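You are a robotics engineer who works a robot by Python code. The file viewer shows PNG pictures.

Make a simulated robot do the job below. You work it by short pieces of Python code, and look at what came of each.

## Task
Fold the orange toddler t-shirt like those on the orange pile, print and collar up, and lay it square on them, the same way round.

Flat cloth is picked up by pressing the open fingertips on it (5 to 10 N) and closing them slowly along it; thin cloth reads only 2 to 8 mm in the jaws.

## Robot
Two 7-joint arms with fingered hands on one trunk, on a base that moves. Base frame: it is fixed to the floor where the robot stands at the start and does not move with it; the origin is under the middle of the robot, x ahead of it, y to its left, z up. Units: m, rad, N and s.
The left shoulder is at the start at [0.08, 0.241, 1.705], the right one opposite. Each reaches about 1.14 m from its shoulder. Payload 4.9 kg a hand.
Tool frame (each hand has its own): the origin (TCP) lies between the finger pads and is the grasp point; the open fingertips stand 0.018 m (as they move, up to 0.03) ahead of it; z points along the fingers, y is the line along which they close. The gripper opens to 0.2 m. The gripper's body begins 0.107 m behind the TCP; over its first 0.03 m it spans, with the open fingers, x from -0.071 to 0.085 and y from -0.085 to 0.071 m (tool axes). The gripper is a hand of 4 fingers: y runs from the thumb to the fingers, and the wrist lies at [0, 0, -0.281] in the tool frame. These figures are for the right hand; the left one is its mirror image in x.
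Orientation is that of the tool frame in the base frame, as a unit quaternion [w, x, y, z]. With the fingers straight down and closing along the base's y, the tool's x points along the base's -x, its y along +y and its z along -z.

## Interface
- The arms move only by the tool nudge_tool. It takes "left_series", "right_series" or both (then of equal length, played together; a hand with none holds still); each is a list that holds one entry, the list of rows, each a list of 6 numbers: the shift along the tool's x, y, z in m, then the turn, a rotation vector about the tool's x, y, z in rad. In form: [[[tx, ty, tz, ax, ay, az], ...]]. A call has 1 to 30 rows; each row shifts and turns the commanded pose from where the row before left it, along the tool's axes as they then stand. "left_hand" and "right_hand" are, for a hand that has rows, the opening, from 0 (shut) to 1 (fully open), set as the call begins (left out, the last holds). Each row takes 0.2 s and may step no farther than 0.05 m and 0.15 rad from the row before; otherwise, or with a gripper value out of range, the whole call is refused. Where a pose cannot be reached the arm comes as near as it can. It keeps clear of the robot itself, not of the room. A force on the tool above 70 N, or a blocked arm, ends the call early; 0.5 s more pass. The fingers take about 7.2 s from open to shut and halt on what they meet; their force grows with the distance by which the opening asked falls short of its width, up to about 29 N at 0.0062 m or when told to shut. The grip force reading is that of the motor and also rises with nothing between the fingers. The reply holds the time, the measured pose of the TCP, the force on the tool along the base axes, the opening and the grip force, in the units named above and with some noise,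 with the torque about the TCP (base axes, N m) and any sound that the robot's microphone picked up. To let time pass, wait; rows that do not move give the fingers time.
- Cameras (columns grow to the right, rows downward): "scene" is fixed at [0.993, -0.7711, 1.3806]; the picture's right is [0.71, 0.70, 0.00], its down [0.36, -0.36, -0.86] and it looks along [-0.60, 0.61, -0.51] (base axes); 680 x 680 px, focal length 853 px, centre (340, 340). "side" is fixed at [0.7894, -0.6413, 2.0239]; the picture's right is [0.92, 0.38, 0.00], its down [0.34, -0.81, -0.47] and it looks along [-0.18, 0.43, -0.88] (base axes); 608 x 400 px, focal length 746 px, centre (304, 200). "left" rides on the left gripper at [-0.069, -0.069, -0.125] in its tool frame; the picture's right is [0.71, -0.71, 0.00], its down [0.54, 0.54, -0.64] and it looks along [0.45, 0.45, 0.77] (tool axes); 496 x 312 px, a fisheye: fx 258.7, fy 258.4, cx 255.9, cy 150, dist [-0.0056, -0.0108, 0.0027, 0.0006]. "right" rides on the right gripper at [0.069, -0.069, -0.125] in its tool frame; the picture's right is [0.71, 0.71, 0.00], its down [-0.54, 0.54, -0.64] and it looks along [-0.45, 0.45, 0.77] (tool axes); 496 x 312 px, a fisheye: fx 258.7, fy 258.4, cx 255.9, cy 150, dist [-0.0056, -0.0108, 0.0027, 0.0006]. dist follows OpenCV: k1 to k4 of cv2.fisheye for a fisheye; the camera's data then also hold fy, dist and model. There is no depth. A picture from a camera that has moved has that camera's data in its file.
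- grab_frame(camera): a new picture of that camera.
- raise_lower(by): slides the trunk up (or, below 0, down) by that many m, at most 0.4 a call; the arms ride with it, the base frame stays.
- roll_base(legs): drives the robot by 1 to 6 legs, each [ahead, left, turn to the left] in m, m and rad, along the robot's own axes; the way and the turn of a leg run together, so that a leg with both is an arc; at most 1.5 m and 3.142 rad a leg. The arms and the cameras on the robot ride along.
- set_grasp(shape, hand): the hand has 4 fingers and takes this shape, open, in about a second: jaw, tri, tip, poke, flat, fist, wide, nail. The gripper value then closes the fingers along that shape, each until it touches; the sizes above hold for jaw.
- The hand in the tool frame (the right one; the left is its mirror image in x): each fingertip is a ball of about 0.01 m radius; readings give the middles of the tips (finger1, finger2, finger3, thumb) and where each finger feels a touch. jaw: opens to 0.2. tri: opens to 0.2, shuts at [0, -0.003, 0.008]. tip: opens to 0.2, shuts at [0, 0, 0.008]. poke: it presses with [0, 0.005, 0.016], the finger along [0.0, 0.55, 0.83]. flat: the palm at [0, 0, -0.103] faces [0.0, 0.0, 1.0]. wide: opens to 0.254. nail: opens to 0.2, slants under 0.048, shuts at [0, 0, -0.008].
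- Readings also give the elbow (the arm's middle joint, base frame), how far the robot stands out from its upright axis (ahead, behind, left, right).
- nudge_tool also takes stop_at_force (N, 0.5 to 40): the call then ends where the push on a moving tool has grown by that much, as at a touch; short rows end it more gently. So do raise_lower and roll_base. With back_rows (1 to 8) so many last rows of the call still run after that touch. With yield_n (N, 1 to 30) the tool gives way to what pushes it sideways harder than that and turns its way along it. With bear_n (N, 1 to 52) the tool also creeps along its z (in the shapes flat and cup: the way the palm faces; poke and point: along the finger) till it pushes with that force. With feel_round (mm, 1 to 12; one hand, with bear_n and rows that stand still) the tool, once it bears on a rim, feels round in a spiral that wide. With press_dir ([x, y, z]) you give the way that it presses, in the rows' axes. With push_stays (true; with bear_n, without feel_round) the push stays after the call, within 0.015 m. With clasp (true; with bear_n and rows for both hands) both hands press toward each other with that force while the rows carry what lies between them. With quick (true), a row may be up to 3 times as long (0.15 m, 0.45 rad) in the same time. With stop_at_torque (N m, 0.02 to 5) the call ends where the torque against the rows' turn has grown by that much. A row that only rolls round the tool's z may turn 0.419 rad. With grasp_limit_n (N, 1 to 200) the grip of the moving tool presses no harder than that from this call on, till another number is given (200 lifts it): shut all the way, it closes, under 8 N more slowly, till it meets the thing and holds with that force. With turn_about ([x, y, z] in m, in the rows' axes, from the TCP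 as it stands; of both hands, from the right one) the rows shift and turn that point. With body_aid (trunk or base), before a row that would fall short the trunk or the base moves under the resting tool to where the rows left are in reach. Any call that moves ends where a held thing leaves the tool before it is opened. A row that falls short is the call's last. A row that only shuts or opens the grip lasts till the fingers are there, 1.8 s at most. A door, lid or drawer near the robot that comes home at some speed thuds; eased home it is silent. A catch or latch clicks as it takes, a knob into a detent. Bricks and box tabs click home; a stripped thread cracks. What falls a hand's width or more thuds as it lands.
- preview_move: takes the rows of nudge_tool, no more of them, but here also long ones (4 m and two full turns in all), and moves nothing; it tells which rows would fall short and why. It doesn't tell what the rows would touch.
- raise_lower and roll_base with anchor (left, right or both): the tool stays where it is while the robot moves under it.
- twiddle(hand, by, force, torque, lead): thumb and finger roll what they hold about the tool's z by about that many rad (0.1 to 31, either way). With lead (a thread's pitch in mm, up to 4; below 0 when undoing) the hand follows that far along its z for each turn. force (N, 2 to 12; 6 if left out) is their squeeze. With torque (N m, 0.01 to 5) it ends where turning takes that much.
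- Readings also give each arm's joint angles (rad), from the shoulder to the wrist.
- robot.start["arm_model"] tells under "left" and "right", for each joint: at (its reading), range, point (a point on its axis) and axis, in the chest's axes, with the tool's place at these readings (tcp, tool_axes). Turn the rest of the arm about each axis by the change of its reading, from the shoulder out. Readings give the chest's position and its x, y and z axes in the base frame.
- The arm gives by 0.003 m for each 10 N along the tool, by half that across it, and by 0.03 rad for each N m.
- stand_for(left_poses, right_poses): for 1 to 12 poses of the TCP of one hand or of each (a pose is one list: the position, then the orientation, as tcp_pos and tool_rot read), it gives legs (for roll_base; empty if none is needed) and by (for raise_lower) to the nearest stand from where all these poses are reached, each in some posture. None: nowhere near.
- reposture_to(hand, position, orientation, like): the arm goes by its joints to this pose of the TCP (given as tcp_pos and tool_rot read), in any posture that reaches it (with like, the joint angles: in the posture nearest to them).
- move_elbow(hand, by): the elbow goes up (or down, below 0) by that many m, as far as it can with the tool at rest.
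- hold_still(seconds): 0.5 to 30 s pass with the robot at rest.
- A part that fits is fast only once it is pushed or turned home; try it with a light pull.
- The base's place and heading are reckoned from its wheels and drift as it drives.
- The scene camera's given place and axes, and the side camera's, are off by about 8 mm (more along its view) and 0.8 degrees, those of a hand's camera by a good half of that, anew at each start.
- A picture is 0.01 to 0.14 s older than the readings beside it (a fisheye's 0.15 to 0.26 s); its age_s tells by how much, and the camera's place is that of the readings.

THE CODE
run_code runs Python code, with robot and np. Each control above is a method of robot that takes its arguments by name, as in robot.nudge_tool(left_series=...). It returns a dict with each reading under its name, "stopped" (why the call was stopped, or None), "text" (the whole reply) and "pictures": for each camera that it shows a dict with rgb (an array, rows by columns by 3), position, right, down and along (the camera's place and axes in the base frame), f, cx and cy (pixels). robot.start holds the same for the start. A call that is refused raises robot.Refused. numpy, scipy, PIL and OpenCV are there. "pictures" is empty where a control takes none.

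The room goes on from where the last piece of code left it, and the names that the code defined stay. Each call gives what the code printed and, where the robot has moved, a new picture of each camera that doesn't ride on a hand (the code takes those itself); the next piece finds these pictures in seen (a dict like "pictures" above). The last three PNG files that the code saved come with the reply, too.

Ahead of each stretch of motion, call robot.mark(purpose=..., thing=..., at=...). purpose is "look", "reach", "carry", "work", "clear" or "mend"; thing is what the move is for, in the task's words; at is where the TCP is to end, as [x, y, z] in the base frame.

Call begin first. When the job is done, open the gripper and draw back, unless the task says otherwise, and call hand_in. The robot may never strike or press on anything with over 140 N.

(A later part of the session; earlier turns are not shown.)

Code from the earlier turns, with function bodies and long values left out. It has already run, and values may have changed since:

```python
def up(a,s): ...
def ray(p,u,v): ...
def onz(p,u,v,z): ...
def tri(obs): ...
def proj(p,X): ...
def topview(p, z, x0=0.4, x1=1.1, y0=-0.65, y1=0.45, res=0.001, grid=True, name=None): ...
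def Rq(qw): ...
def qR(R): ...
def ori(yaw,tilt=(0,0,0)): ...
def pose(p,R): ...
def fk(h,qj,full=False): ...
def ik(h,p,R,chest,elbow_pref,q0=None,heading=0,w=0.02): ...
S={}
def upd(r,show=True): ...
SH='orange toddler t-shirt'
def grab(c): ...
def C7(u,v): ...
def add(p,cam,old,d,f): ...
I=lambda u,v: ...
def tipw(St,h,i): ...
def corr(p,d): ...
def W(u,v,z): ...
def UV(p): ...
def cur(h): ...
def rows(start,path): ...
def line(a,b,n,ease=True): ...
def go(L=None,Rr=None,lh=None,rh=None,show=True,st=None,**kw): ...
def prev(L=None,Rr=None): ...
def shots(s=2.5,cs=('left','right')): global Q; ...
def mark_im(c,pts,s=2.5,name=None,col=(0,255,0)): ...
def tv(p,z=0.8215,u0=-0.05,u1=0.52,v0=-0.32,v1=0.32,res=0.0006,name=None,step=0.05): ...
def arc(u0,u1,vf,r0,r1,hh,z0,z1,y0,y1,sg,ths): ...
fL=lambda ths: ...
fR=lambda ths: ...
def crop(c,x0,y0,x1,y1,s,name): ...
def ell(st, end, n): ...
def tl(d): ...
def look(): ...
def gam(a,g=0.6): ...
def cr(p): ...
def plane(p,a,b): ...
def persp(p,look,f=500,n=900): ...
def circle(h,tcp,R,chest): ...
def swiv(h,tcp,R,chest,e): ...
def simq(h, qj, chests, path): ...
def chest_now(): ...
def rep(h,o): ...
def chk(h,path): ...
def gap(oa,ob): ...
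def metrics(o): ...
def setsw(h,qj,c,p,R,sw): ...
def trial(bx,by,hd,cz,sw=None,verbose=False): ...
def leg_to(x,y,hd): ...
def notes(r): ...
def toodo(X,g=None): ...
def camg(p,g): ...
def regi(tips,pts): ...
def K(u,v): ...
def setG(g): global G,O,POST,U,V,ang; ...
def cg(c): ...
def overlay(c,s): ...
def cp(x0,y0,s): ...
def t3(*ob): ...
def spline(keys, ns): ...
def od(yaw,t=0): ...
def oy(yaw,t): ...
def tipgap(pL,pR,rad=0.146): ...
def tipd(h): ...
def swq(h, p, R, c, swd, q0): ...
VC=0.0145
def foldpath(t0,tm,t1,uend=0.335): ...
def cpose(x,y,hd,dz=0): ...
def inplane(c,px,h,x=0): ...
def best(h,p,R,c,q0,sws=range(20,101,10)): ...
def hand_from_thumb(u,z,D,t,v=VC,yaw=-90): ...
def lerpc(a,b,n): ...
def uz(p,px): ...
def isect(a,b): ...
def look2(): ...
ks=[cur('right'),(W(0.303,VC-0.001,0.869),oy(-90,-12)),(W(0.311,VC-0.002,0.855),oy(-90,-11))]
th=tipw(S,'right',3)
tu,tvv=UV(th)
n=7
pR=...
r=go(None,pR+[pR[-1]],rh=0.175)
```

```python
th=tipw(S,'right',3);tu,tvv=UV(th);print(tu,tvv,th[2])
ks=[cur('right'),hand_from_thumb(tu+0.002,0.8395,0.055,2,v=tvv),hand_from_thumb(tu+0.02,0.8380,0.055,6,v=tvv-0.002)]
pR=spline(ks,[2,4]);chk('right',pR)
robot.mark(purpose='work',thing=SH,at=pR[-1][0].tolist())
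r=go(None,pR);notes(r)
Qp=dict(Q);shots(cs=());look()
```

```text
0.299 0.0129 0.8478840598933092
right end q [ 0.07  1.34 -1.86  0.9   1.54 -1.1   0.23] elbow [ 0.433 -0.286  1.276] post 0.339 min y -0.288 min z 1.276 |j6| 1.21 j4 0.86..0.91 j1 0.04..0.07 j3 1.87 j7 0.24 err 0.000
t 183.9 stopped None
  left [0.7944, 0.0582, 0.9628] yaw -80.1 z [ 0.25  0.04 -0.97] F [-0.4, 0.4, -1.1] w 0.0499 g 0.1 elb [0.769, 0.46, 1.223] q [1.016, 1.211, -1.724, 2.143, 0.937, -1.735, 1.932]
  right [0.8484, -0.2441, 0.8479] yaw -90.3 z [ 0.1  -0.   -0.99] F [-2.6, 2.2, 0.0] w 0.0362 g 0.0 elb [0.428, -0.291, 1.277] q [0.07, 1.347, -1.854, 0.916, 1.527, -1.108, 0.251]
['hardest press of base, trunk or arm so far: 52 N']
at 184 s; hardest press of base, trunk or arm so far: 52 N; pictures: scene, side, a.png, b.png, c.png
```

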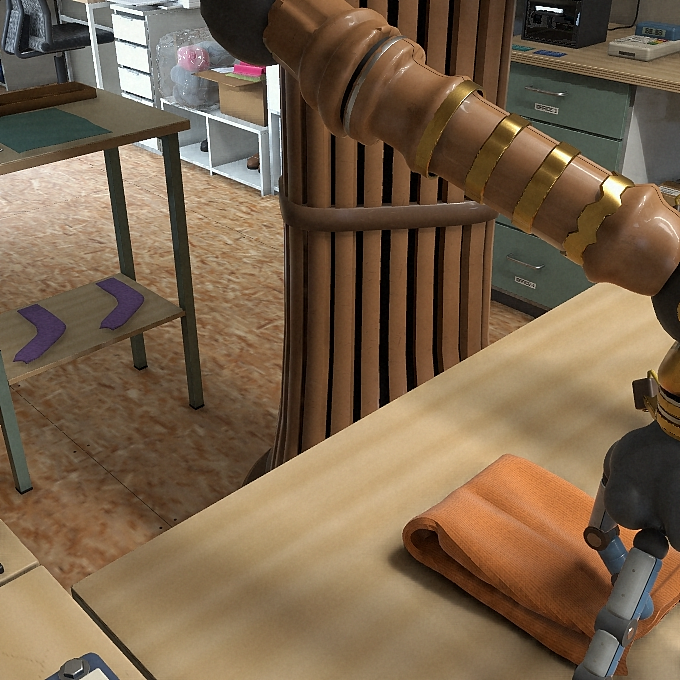

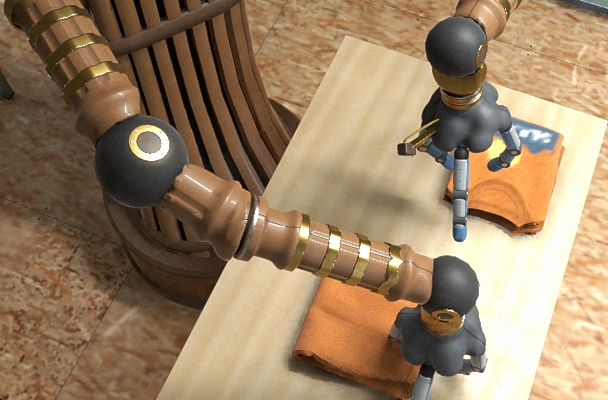

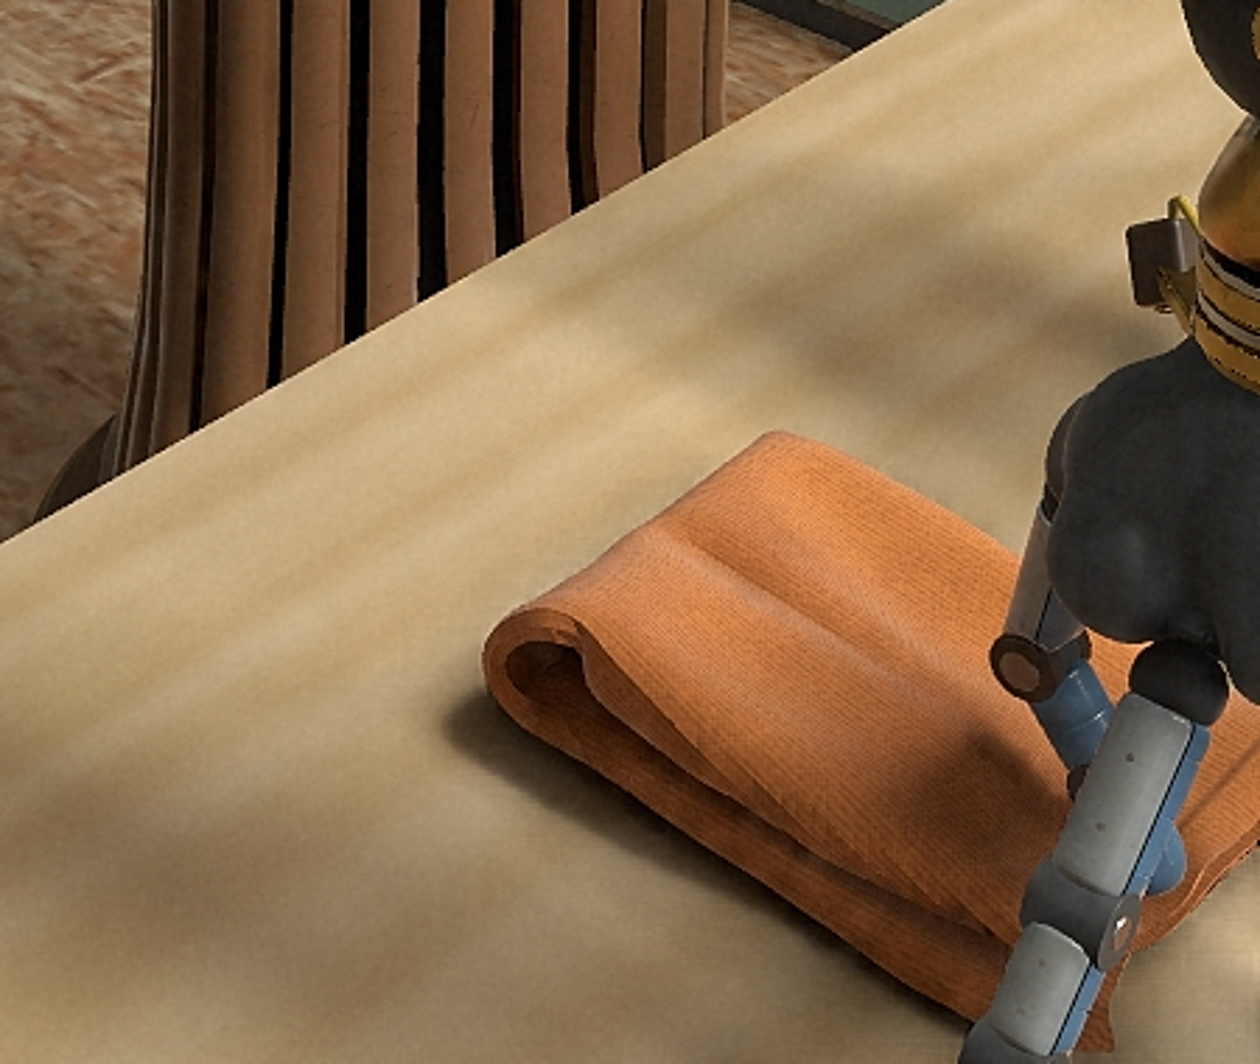

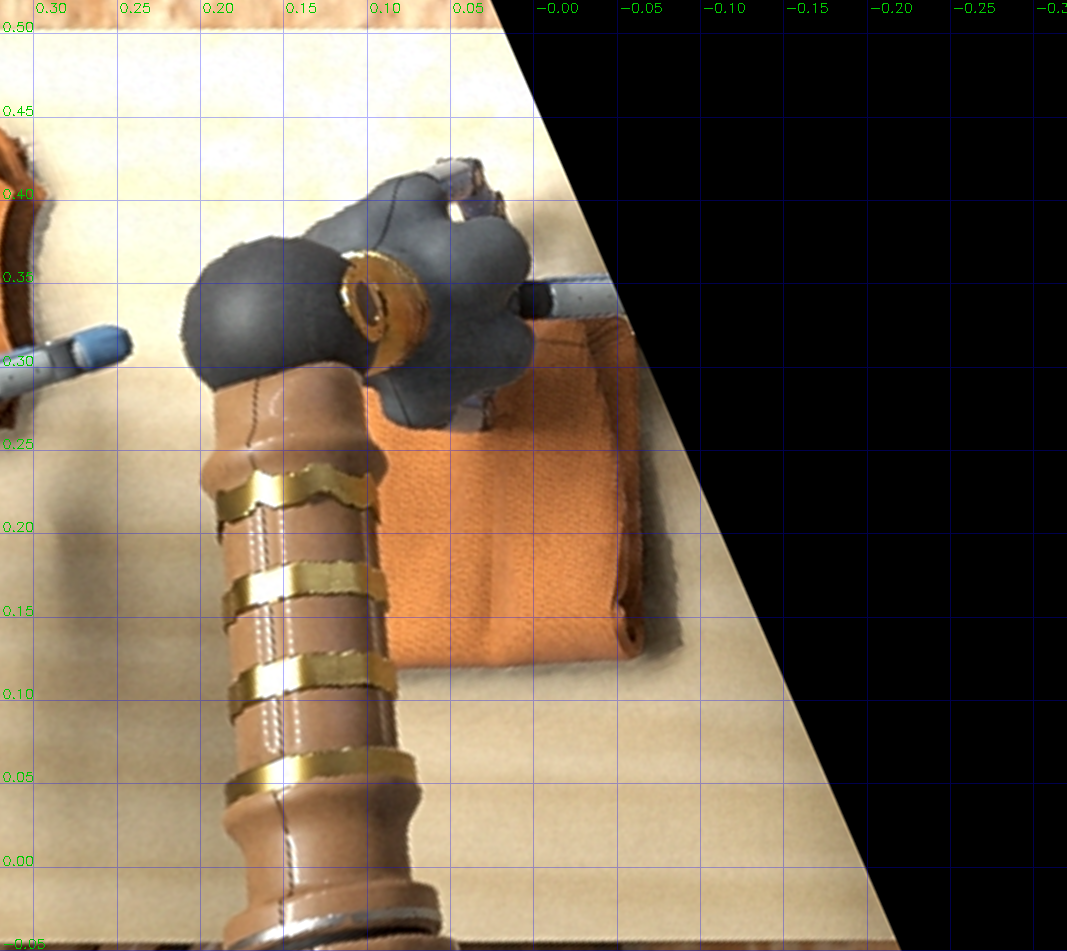

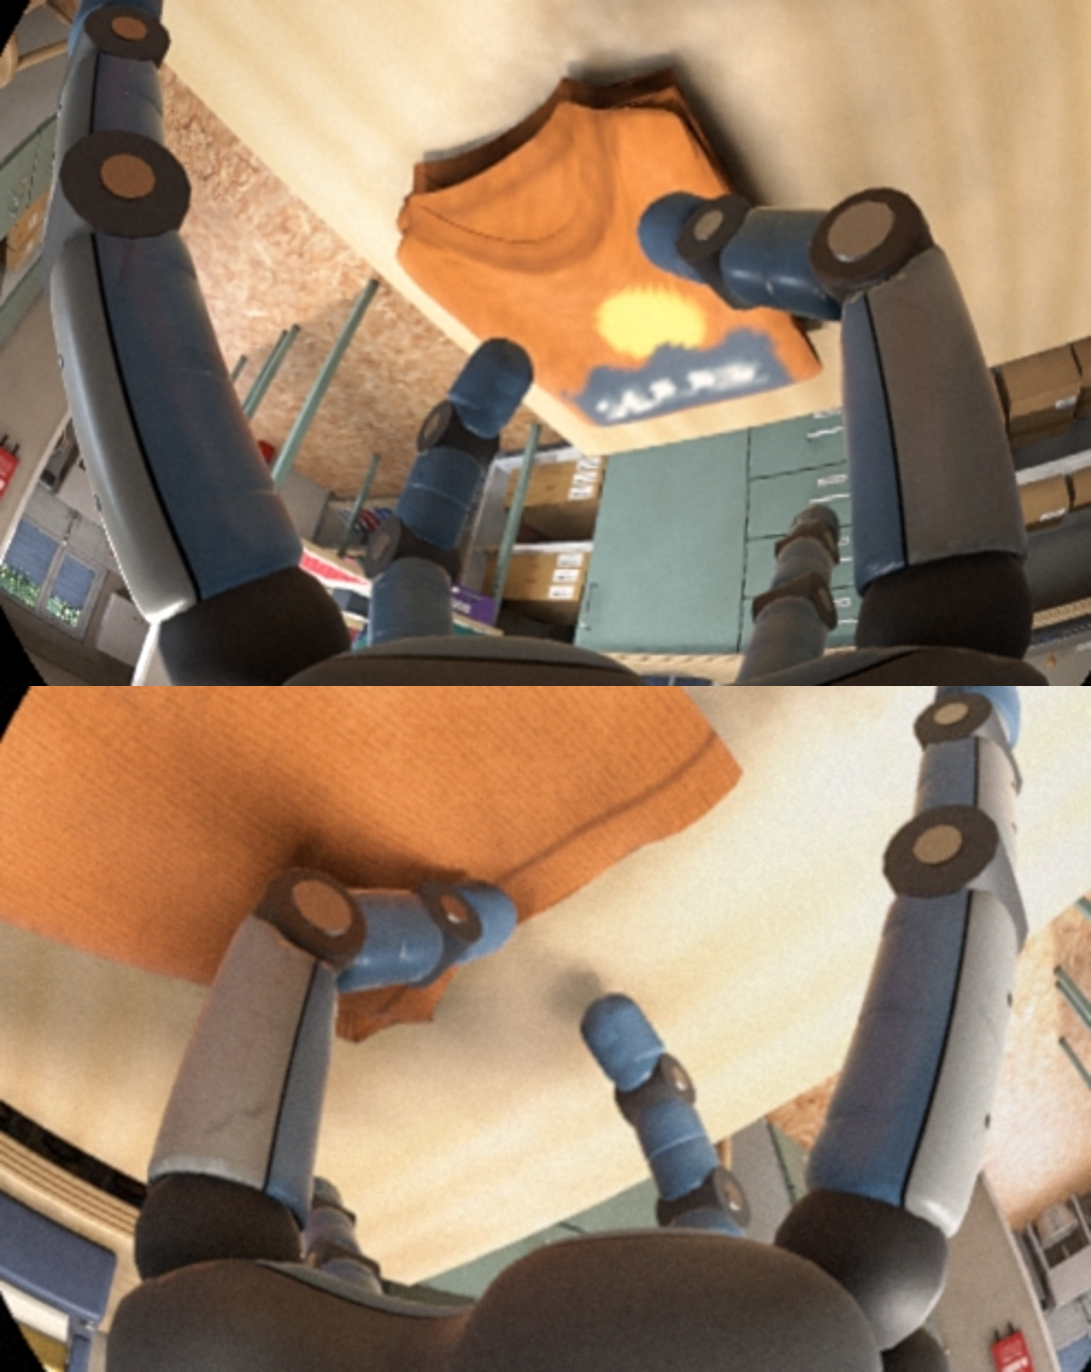

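```python
th=tipw(S,'right',3);tu,tvv=UV(th);print(tu,tvv,th[2])
ks=[cur('right'),hand_from_thumb(tu+0.0005,0.8340,0.055,7,v=tvv),hand_from_thumb(tu+0.017,0.8330,0.055,10,v=tvv-0.001)]
pR=spline(ks,[2,4]);chk('right',pR)
robot.mark(purpose='work',thing=SH,at=pR[-1][0].tolist())
r=go(None,pR);notes(r)
Qp=dict(Q);shots(cs=());look();th=tipw(S,'right',3);print(UV(th),th[2])
```

```text
0.3196 0.0097 0.8379126037346992
right end q [ 0.07  1.33 -1.85  0.9   1.51 -1.04  0.24] elbow [ 0.431 -0.287  1.27 ] post 0.335 min y -0.292 min z 1.270 |j6| 1.11 j4 0.89..0.93 j1 0.06..0.08 j3 1.86 j7 0.25 err 0.000
t 185.7 stopped None
  left [0.7943, 0.0582, 0.9628] yaw -80.1 z [ 0.25  0.04 -0.97] F [-0.4, 0.3, -1.2] w 0.0499 g 0.1 elb [0.769, 0.46, 1.223] q [1.014, 1.211, -1.723, 2.143, 0.939, -1.735, 1.932]
  right [0.8645, -0.2449, 0.8468] yaw -89.8 z [ 0.17  0.   -0.99] F [-2.4, 0.7, 2.1] w 0.0342 g 0.1 elb [0.427, -0.293, 1.276] q [0.075, 1.349, -1.864, 0.923, 1.517, -1.033, 0.251]
['hardest press of base, trunk or arm so far: 52 N']
[0.3373 0.0082] 0.8329865679180273
at 186 s; hardest press of base, trunk or arm so far: 52 N; pictures: scene, side, a.png, b.png, c.png
```

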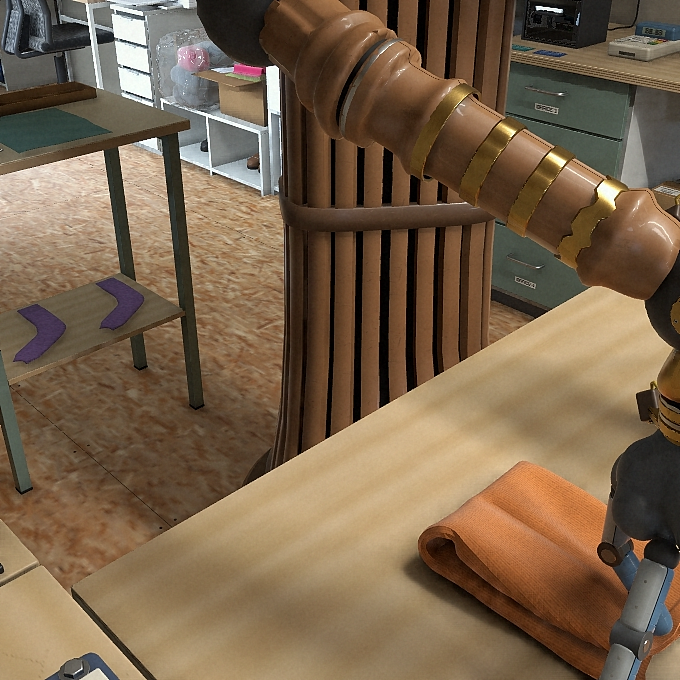

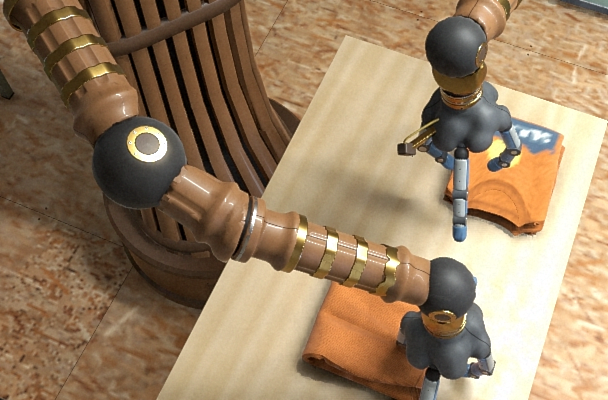

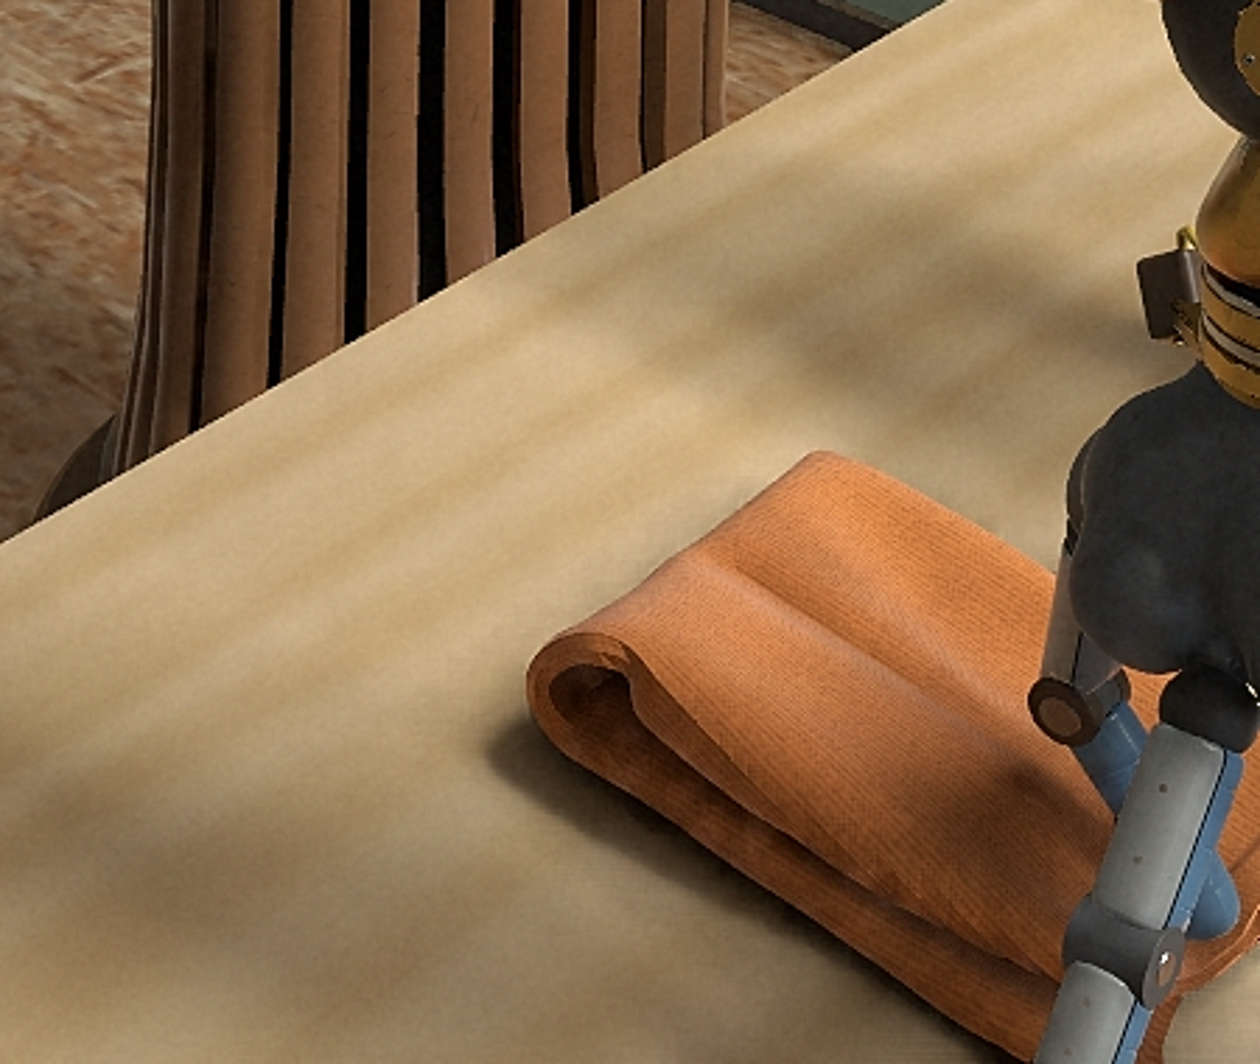

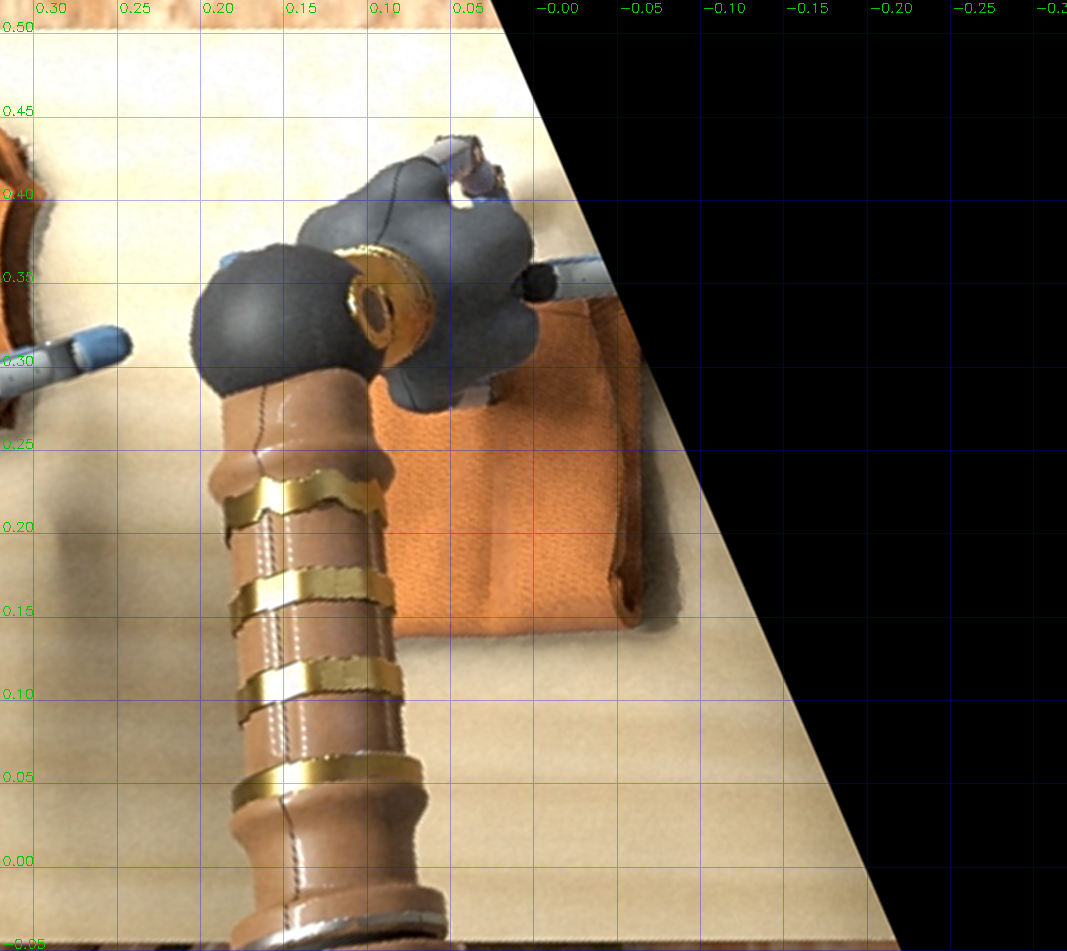

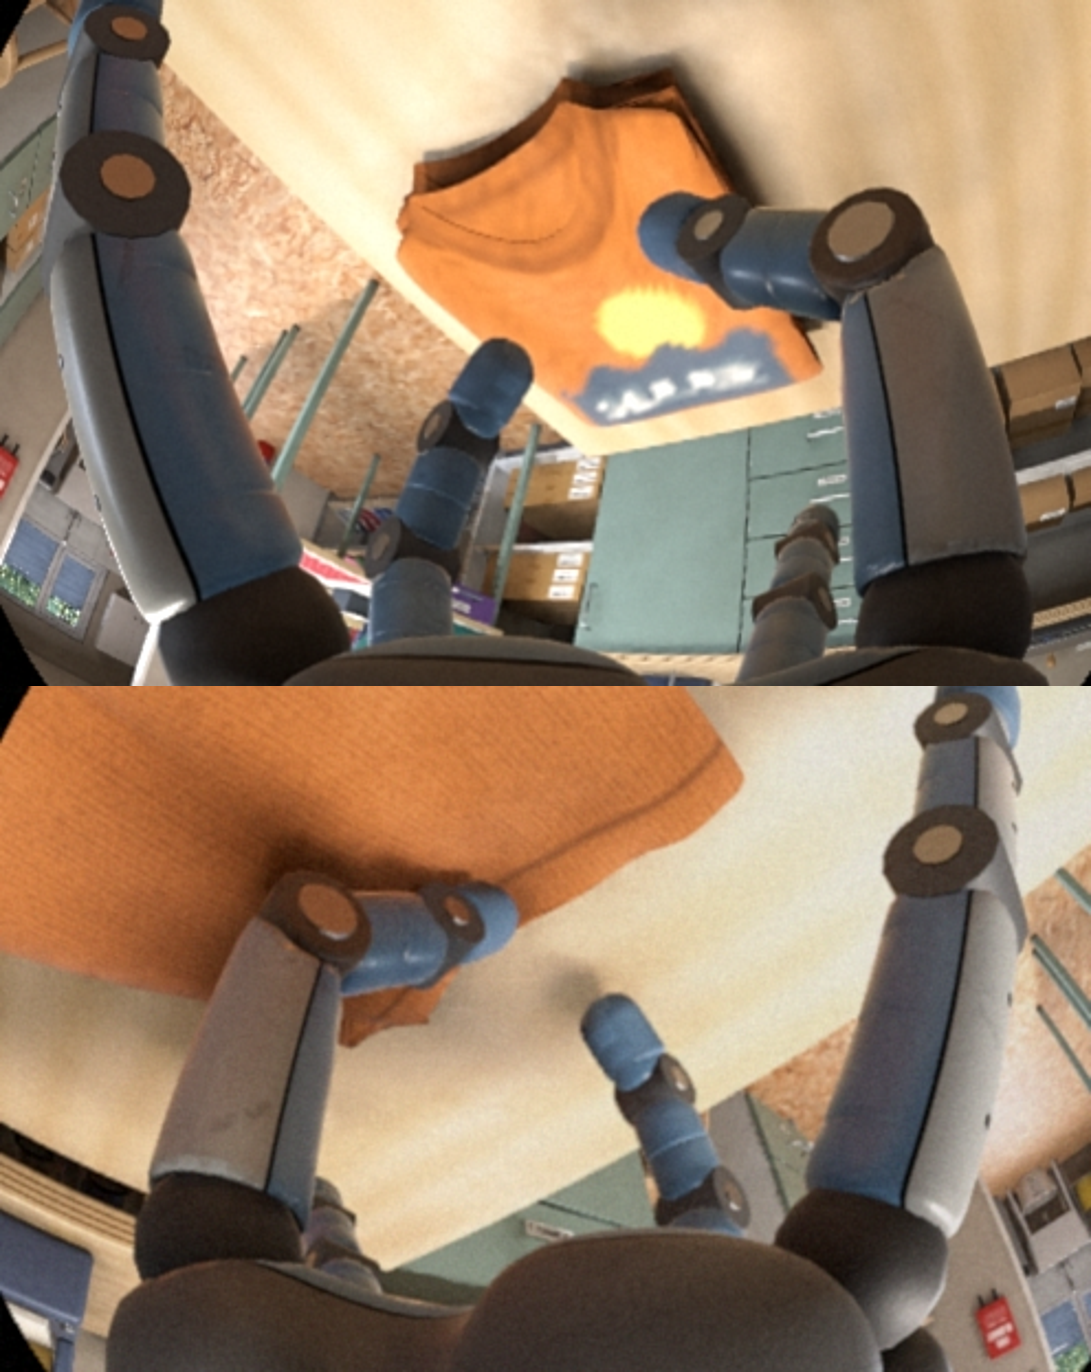

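```python
C=chest_now();qL0=np.array(S['left_joint angles']);qR0=np.array(S['right_joint angles'])
def simall(dz,show=True):
    c2=(C[0]+[0,0,dz],C[1])
    oL=simq('left',qL0,lerpc(C,c2,6),[cur('left')]*6)
    r0=(cur('right')[0]+[0,0,dz],cur('right')[1])
    pR=spline([r0,(W(0.05,0.0,1.0),oy(-90,20)),(W(-0.29,-0.05,0.93),oy(-95,15))],[8,9])
    oR=simq('right',qR0,c2,pR);rep('right',oR)
    ap=spline([cur('left'),(W(0.16,0.13,0.93),oy(-86,35)),(W(0.135,VC,0.86),oy(-90,49))],[6,6])
    o5=simq('left',oL[-1][0],c2,ap);rep('left',o5);print(gap([oR[-1]]*len(o5),o5))
    ca=spline([ap[-1],(W(0.27,VC,1.07),oy(-90,10)),(np.array([0.853,-0.03,1.10]),oy(0,-15)),(np.array([0.853,0.14,1.02]),oy(0,-35)),(np.array([0.853,0.245,0.89]),oy(0,-58))],[8,12,6,6])
    o6=simq('left',o5[-1][0],c2,ca);rep('left',o6)
    if show: print(np.array([x[0] for x in o6[::3]]).round(2))
for dz in(0.1,0.18,0.25): print('dz',dz);simall(dz,dz==0.18)
```

```text
dz 0.1
right end q [ 1.48  1.63 -2.57  2.39  0.52 -0.7   0.78] elbow [-0.14  -0.425  1.479] post 0.246 min y -0.480 min z 1.391 |j6| 1.01 j4 1.15..2.42 j1 0.20..1.48 j3 2.57 j7 0.92 err 0.000
left end q [-0.07  0.95 -1.84  1.28  0.34 -1.73  2.27] elbow [0.615 0.087 1.219] post 0.389 min y 0.087 min z 1.219 |j6| 1.84 j4 1.28..2.02 j1 -0.07..0.91 j3 1.90 j7 2.27 err 0.000
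0.244
left end q [ 1.93  0.23 -1.21  1.55  1.22 -1.66  1.59] elbow [0.44  0.449 1.053] post 0.390 min y 0.104 min z 1.052 |j6| 1.84 j4 1.39..2.00 j1 0.03..1.93 j3 1.81 j7 2.85 err 0.000
dz 0.18
right end q [ 1.42  1.5  -2.67  2.23  0.38 -0.66  0.86] elbow [-0.116 -0.432  1.498] post 0.250 min y -0.471 min z 1.462 |j6| 0.99 j4 1.13..2.25 j1 0.19..1.42 j3 2.67 j7 0.94 err 0.000
left end q [-0.16  0.84 -1.78  1.03  0.25 -1.58  2.26] elbow [0.566 0.086 1.261] post 0.389 min y 0.086 min z 1.261 |j6| 1.73 j4 1.03..1.89 j1 -0.16..0.92 j3 1.98 j7 2.26 err 0.000
0.244
left end q [ 1.85  0.25 -1.2   1.33  1.24 -1.54  1.43] elbow [0.451 0.454 1.136] post 0.390 min y 0.106 min z 1.129 |j6| 1.76 j4 1.19..1.91 j1 -0.03..1.90 j3 1.77 j7 2.74 err 0.000
[[-0.03  0.88 -1.77  1.19  0.3  -1.6   2.19]
 [ 0.2   1.   -1.65  1.42  0.53 -1.62  1.96]
 [ 0.29  1.07 -1.49  1.4   0.81 -1.61  1.74]
 [ 0.33  1.05 -1.36  1.34  0.9  -1.62  1.84]
 [ 0.45  0.98 -1.28  1.42  0.9  -1.65  2.12]
 [ 0.63  0.88 -1.22  1.57  0.87 -1.7   2.4 ]
 [ 0.83  0.74 -1.17  1.73  0.82 -1.74  2.66]
 [ 1.11  0.56 -1.2   1.88  0.8  -1.71  2.59]
 [ 1.52  0.35 -1.28  1.89  0.83 -1.66  2.22]
 [ 1.82  0.21 -1.29  1.76  0.94 -1.64  1.85]
 [ 1.89  0.21 -1.23  1.47  1.14 -1.58  1.53]]
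dz 0.25
right end q [ 1.39  1.38 -2.73  2.07  0.3  -0.61  0.9 ] elbow [-0.098 -0.427  1.515] post 0.257 min y -0.455 min z 1.483 |j6| 0.98 j4 1.11..2.08 j1 0.18..1.39 j3 2.73 j7 0.94 err 0.000
left end q [-0.36  0.76 -1.67  0.69  0.23 -1.38  2.27] elbow [0.5   0.072 1.31 ] post 0.389 min y 0.072 min z 1.308 |j6| 1.61 j4 0.69..1.75 j1 -0.36..0.90 j3 2.04 j7 2.27 err 0.000
0.244
left end q [ 1.68  0.3  -1.11  1.08  1.31 -1.42  1.26] elbow [0.478 0.459 1.213] post 0.390 min y 0.098 min z 1.196 |j6| 1.67 j4 0.94..1.80 j1 -0.15..1.80 j3 1.70 j7 2.64 err 0.000
at 186 s; hardest press of base, trunk or arm so far: 52 N; pictures: none, as the robot has not moved
```

```python
robot.mark(purpose='clear',thing=SH,at=W(-0.26,-0.10,0.97).tolist())
r=upd(robot.raise_lower(by=0.14,anchor='left'));notes(r)
D=0.085
preL=hand_from_thumb(0.105,0.838,D,47,v=0.016)
pR=spline([cur('right'),(W(0.05,-0.025,1.0),oy(-90,20)),(W(-0.26,-0.10,0.97),oy(-95,15))],[8,9]);pR=pR+[pR[-1]]*5
pL=[cur('left')]*9+spline([cur('left'),(W(0.17,0.14,0.935),oy(-86,33)),preL],[7,6])
oR=chk('right',pR);oL=chk('left',pL);print(gap(oL,oR),min(tipgap(pL,pR)))
print(max(np.linalg.norm(r_[:3]) for r_ in rows(cur('right'),pR)))
t=robot.preview_move(left_series=[rows(cur('left'),pL)],right_series=[rows(cur('right'),pR)])['text'];print(t[:200])
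shots(cs=());look()
```

```text
t 188.5 stopped None
  left [0.7941, 0.0584, 0.9618] yaw -80.2 z [ 0.25  0.04 -0.97] F [-0.2, -0.7, -0.6] w 0.0499 g 0.0 elb [0.743, 0.457, 1.307] q [1.026, 1.093, -1.941, 1.972, 0.733, -1.536, 1.909]
  right [0.8648, -0.2449, 0.9851] yaw -89.8 z [ 0.17  0.   -0.99] F [-0.3, 1.0, -2.1] w 0.0358 g 0.1 elb [0.427, -0.293, 1.417] q [0.075, 1.353, -1.878, 0.927, 1.525, -1.023, 0.257]
['hardest press of base, trunk or arm so far: 52 N']
right end q [ 1.4   1.67 -2.51  2.29  0.68 -0.62  0.71] elbow [-0.106 -0.442  1.536] post 0.246 min y -0.480 min z 1.414 |j6| 1.02 j4 0.90..2.30 j1 0.07..1.40 j3 2.51 j7 0.86 err 0.000
left end q [-0.07  0.91 -1.82  1.24  0.32 -1.69  2.26] elbow [0.605 0.092 1.244] post 0.390 min y 0.092 min z 1.244 |j6| 1.77 j4 1.24..1.96 j1 -0.07..1.01 j3 1.95 j7 2.26 err 0.000
0.232 0.032
0.04126419640710368
every row is in reach
left fingertips at the last pose, as now bent (base frame): [[0.62, -0.384, 0.885], [0.659, -0.238, 0.895], [0.622, -0.095, 0.883], [0.612, -0.238, 0.845]]
right fingertips at th
at 189 s; hardest press of base, trunk or arm so far: 52 N; pictures: scene, side, a.png, b.png, c.png
```

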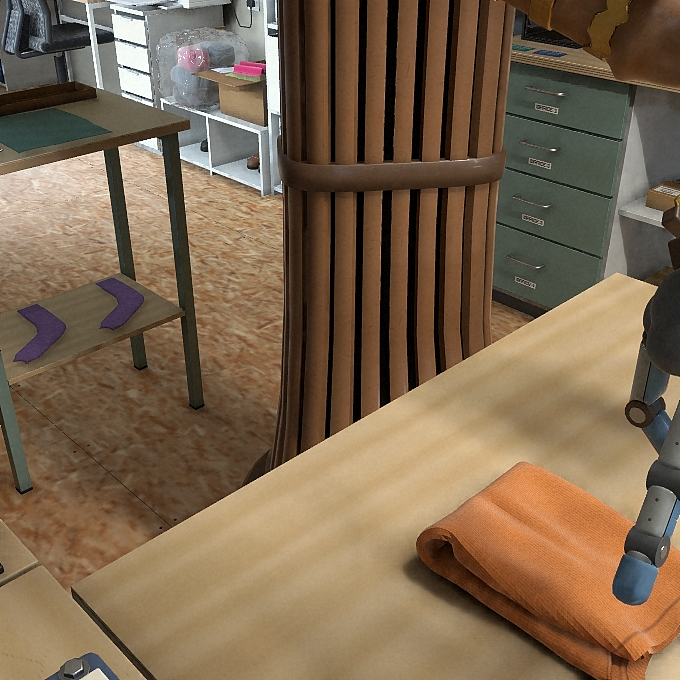

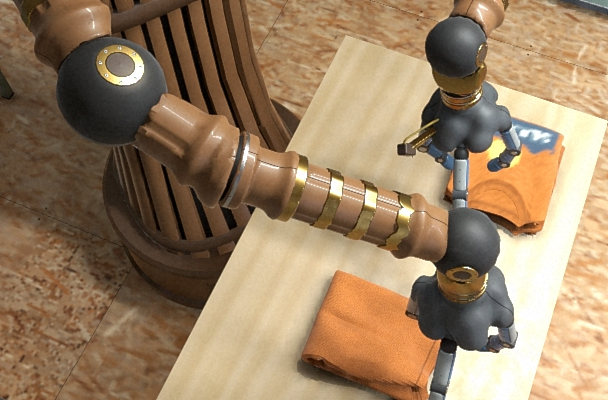

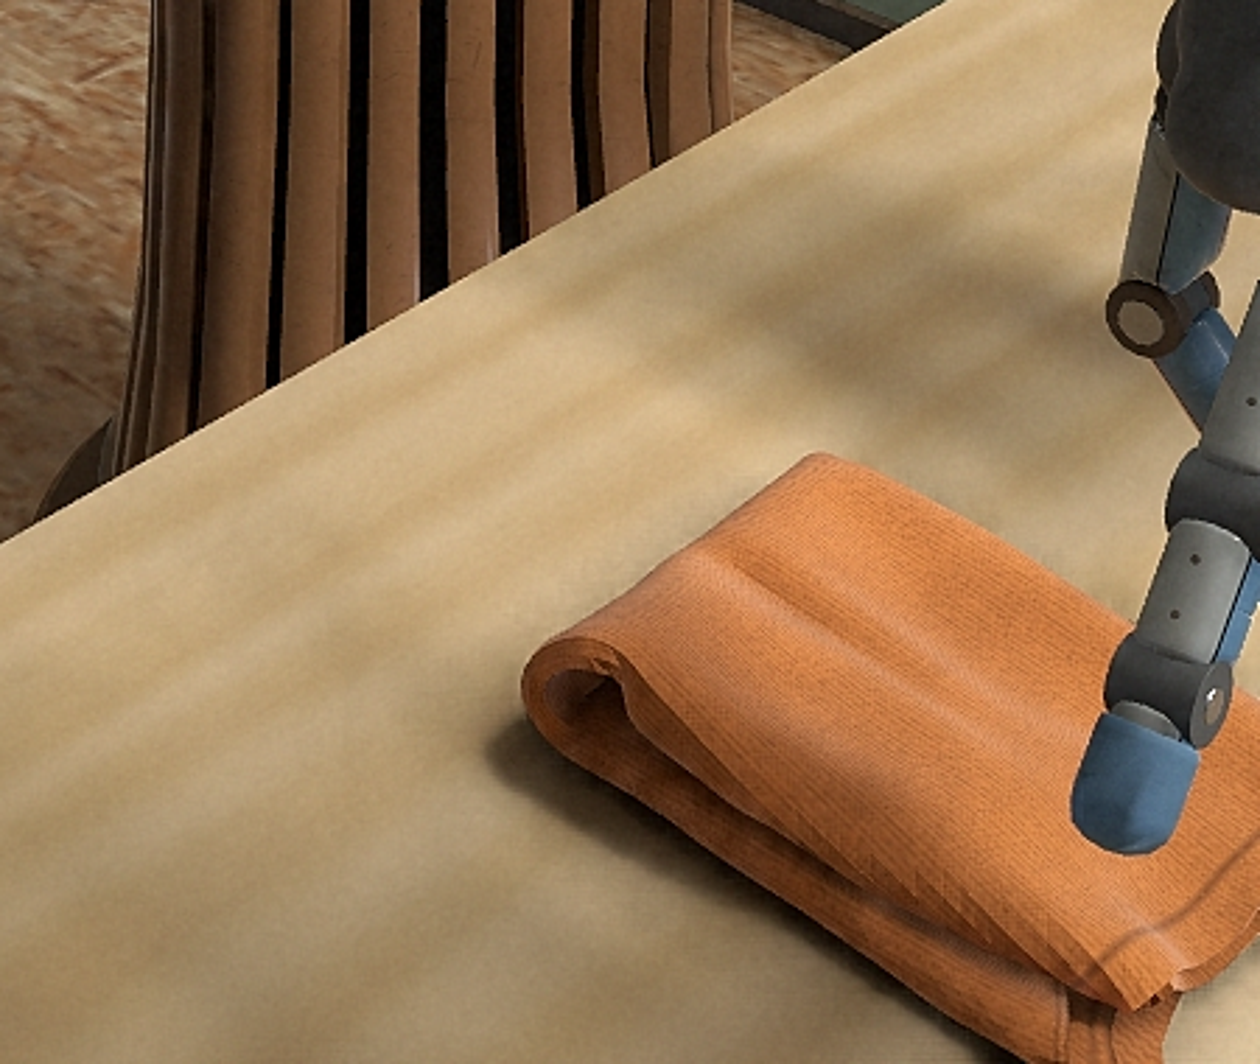

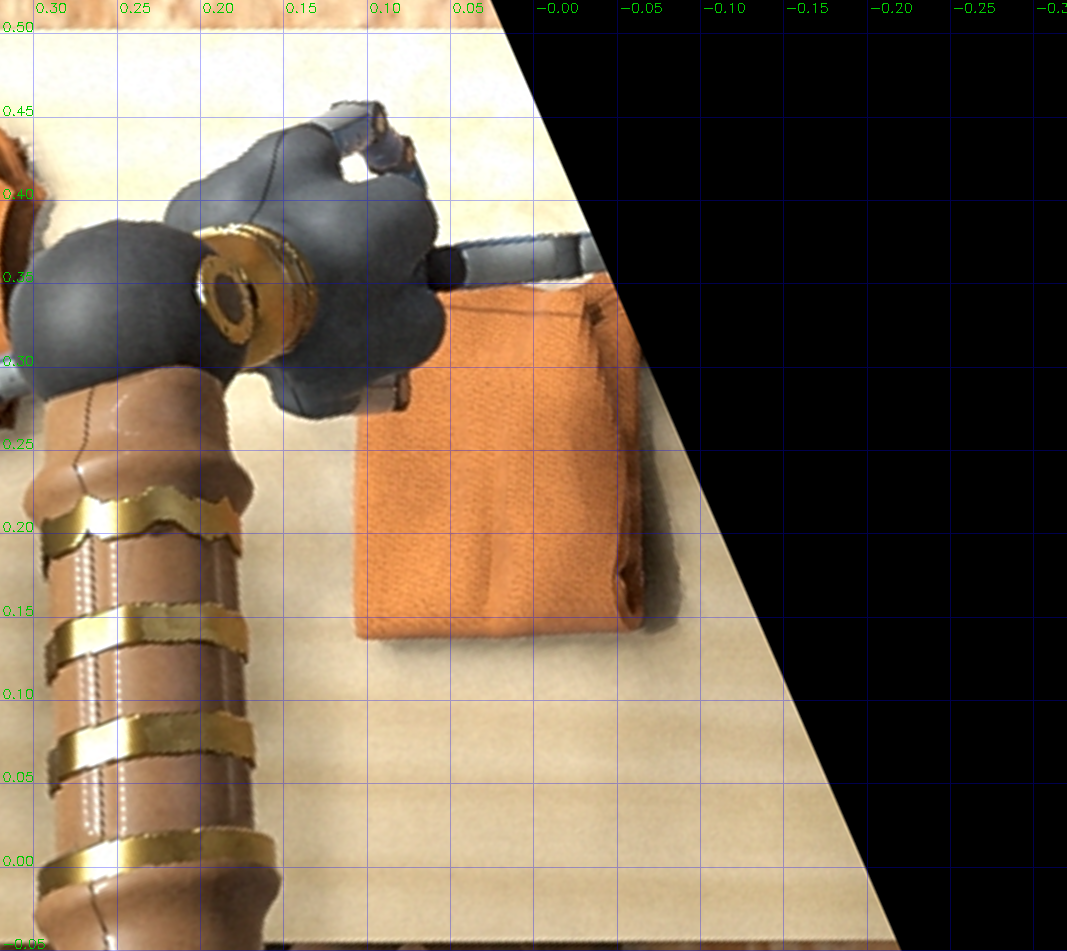

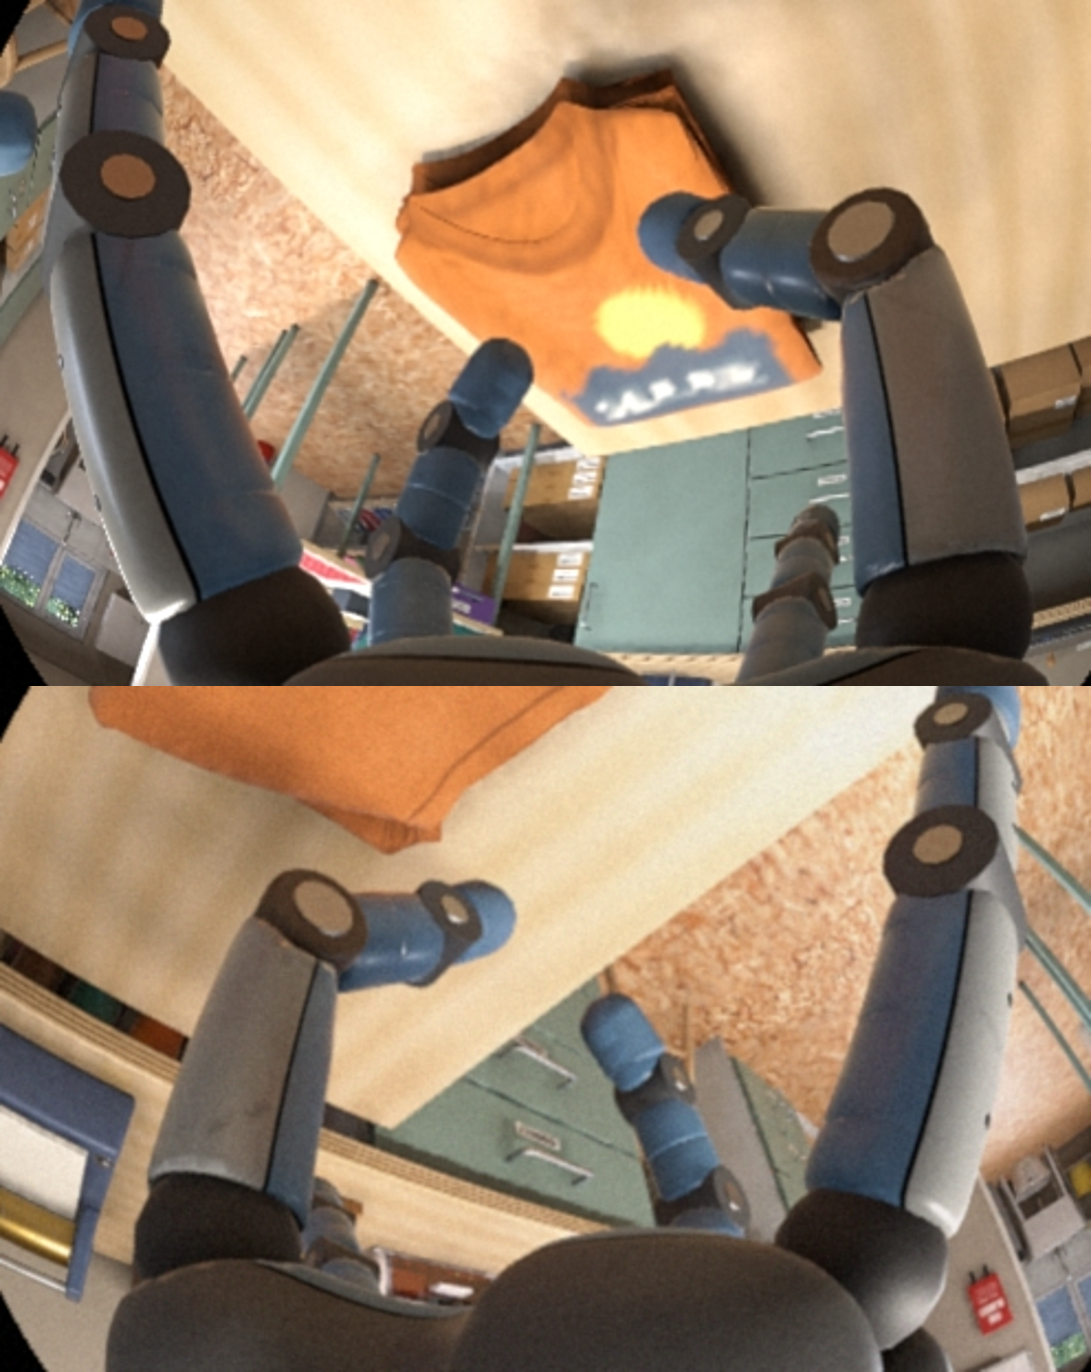

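```python
pR=spline([cur('right'),(W(0.29,-0.02,0.99),oy(-90,13)),(W(0.03,-0.05,0.995),oy(-91,20)),(W(-0.26,-0.10,0.97),oy(-95,15))],[3,6,8]);pR=pR+[pR[-1]]*5
pL=[cur('left')]*9+spline([cur('left'),(W(0.17,0.14,0.935),oy(-86,33)),preL],[7,6])
oR=chk('right',pR);oL=chk('left',pL);print(gap(oL,oR),min(tipgap(pL,pR)))
m=max(np.linalg.norm(r_[:3]) for r_ in rows(cur('right'),pR));print(m)
t=robot.preview_move(left_series=[rows(cur('left'),pL)],right_series=[rows(cur('right'),pR)])['text'];print(t[:30])
assert m<0.05 and 'every row is in reach' in t and min(tipgap(pL,pR))>0.045
robot.mark(purpose='reach',thing=SH,at=preL[0].tolist())
r=go(pL,pR,lh=(D-0.02)/0.2);notes(r)
def look3():
    shots(cs=());print(tipd('left'),[(UV(tipw(S,'left',i)).tolist(),float(tipw(S,'left',i)[2].round(4))) for i in range(4)])
    crop('scene',330,380,680,680,3.4,'a.png');tv(Q['side'],z=0.835,u0=0.0,u1=0.42,v0=-0.15,v1=0.2,res=0.0004,name='b.png');up(np.clip((Q['left']['rgb']/255.)**0.8*255,0,255).astype(np.uint8),2.5).save('c.png')
look3()
```

```text
right end q [ 1.43  1.65 -2.5   2.29  0.7  -0.64  0.67] elbow [-0.114 -0.438  1.53 ] post 0.243 min y -0.479 min z 1.414 |j6| 1.02 j4 0.90..2.29 j1 0.07..1.43 j3 2.50 j7 0.80 err 0.000
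left end q [-0.07  0.91 -1.82  1.24  0.32 -1.69  2.26] elbow [0.605 0.092 1.244] post 0.390 min y 0.092 min z 1.244 |j6| 1.77 j4 1.24..1.96 j1 -0.07..1.01 j3 1.95 j7 2.26 err 0.000
0.232 0.043
0.048099278126444905
every row is in reach
left fin
Traceback (most recent call last):
  File "code89", line 6, in <module>
    assert m<0.05 and 'every row is in reach' in t and min(tipgap(pL,pR))>0.045
           ^^^^^^^^^^^^^^^^^^^^^^^^^^^^^^^^^^^^^^^^^^^^^^^^^^^^^^^^^^^^^^^^^^^^
AssertionError
at 189 s; hardest press of base, trunk or arm so far: 52 N; pictures: scene, side
```

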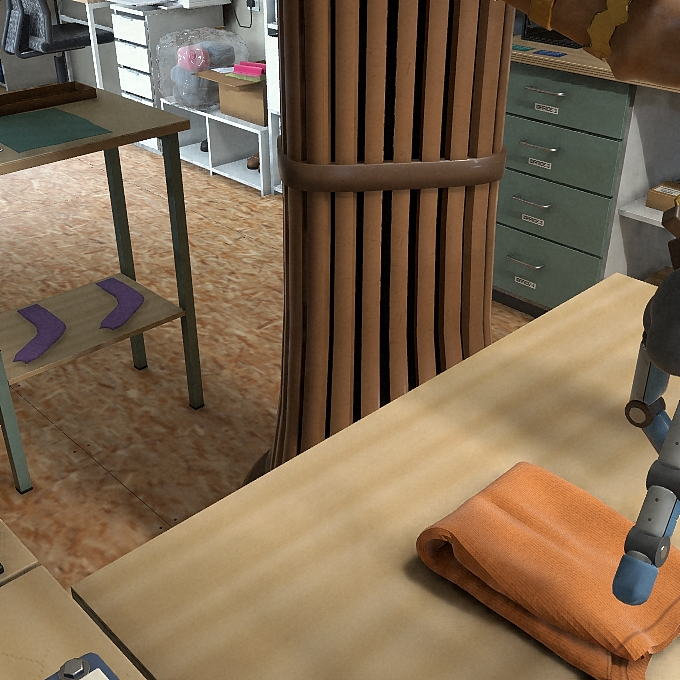

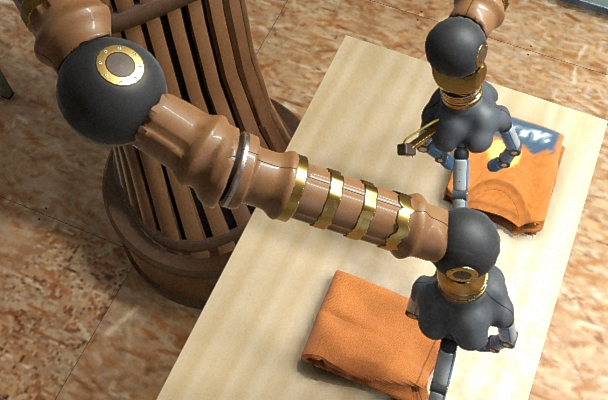

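```python
print(tipgap(pL,pR))
assert min(tipgap(pL,pR)[3:])>0.045
robot.mark(purpose='reach',thing=SH,at=preL[0].tolist())
r=go(pL,pR,lh=(D-0.02)/0.2);notes(r)
def look3():
    shots(cs=());print(tipd('left'),[(UV(tipw(S,'left',i)).tolist(),float(tipw(S,'left',i)[2].round(4))) for i in range(4)])
    crop('scene',330,380,680,680,3.4,'a.png');tv(Q['side'],z=0.835,u0=0.0,u1=0.42,v0=-0.15,v1=0.2,res=0.0004,name='b.png');up(np.clip((Q['left']['rgb']/255.)**0.8*255,0,255).astype(np.uint8),2.5).save('c.png')
look3()
```

```text
[0.043, 0.043, 0.057, 0.082, 0.119, 0.162, 0.206, 0.251, 0.292, 0.295, 0.301, 0.308, 0.319, 0.332, 0.347, 0.365, 0.384, 0.374, 0.367, 0.362, 0.354, 0.349]
t 194.0 stopped None
  left [0.6295, -0.2389, 0.8761] yaw -90.1 z [ 0.73 -0.   -0.68] F [-0.9, 1.5, -0.6] w 0.0646 g 0.0 elb [0.605, 0.097, 1.242] q [-0.049, 0.902, -1.81, 1.265, 0.298, -1.702, 2.248]
  right [0.2411, -0.351, 0.9685] yaw -95.3 z [ 0.26 -0.02 -0.96] F [1.0, 0.4, 0.8] w 0.0358 g 0.0 elb [-0.139, -0.43, 1.507] q [1.482, 1.597, -2.456, 2.306, 0.709, -0.712, 0.616]
['hardest press of base, trunk or arm so far: 52 N']
0.0846 [([0.1172, -0.1314], 0.8848), ([0.1616, 0.0139], 0.9013), ([0.12, 0.1572], 0.8834), ([0.1036, 0.0143], 0.8398)]
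at 194 s; hardest press of base, trunk or arm so far: 52 N; pictures: scene, side, a.png, b.png, c.png
```

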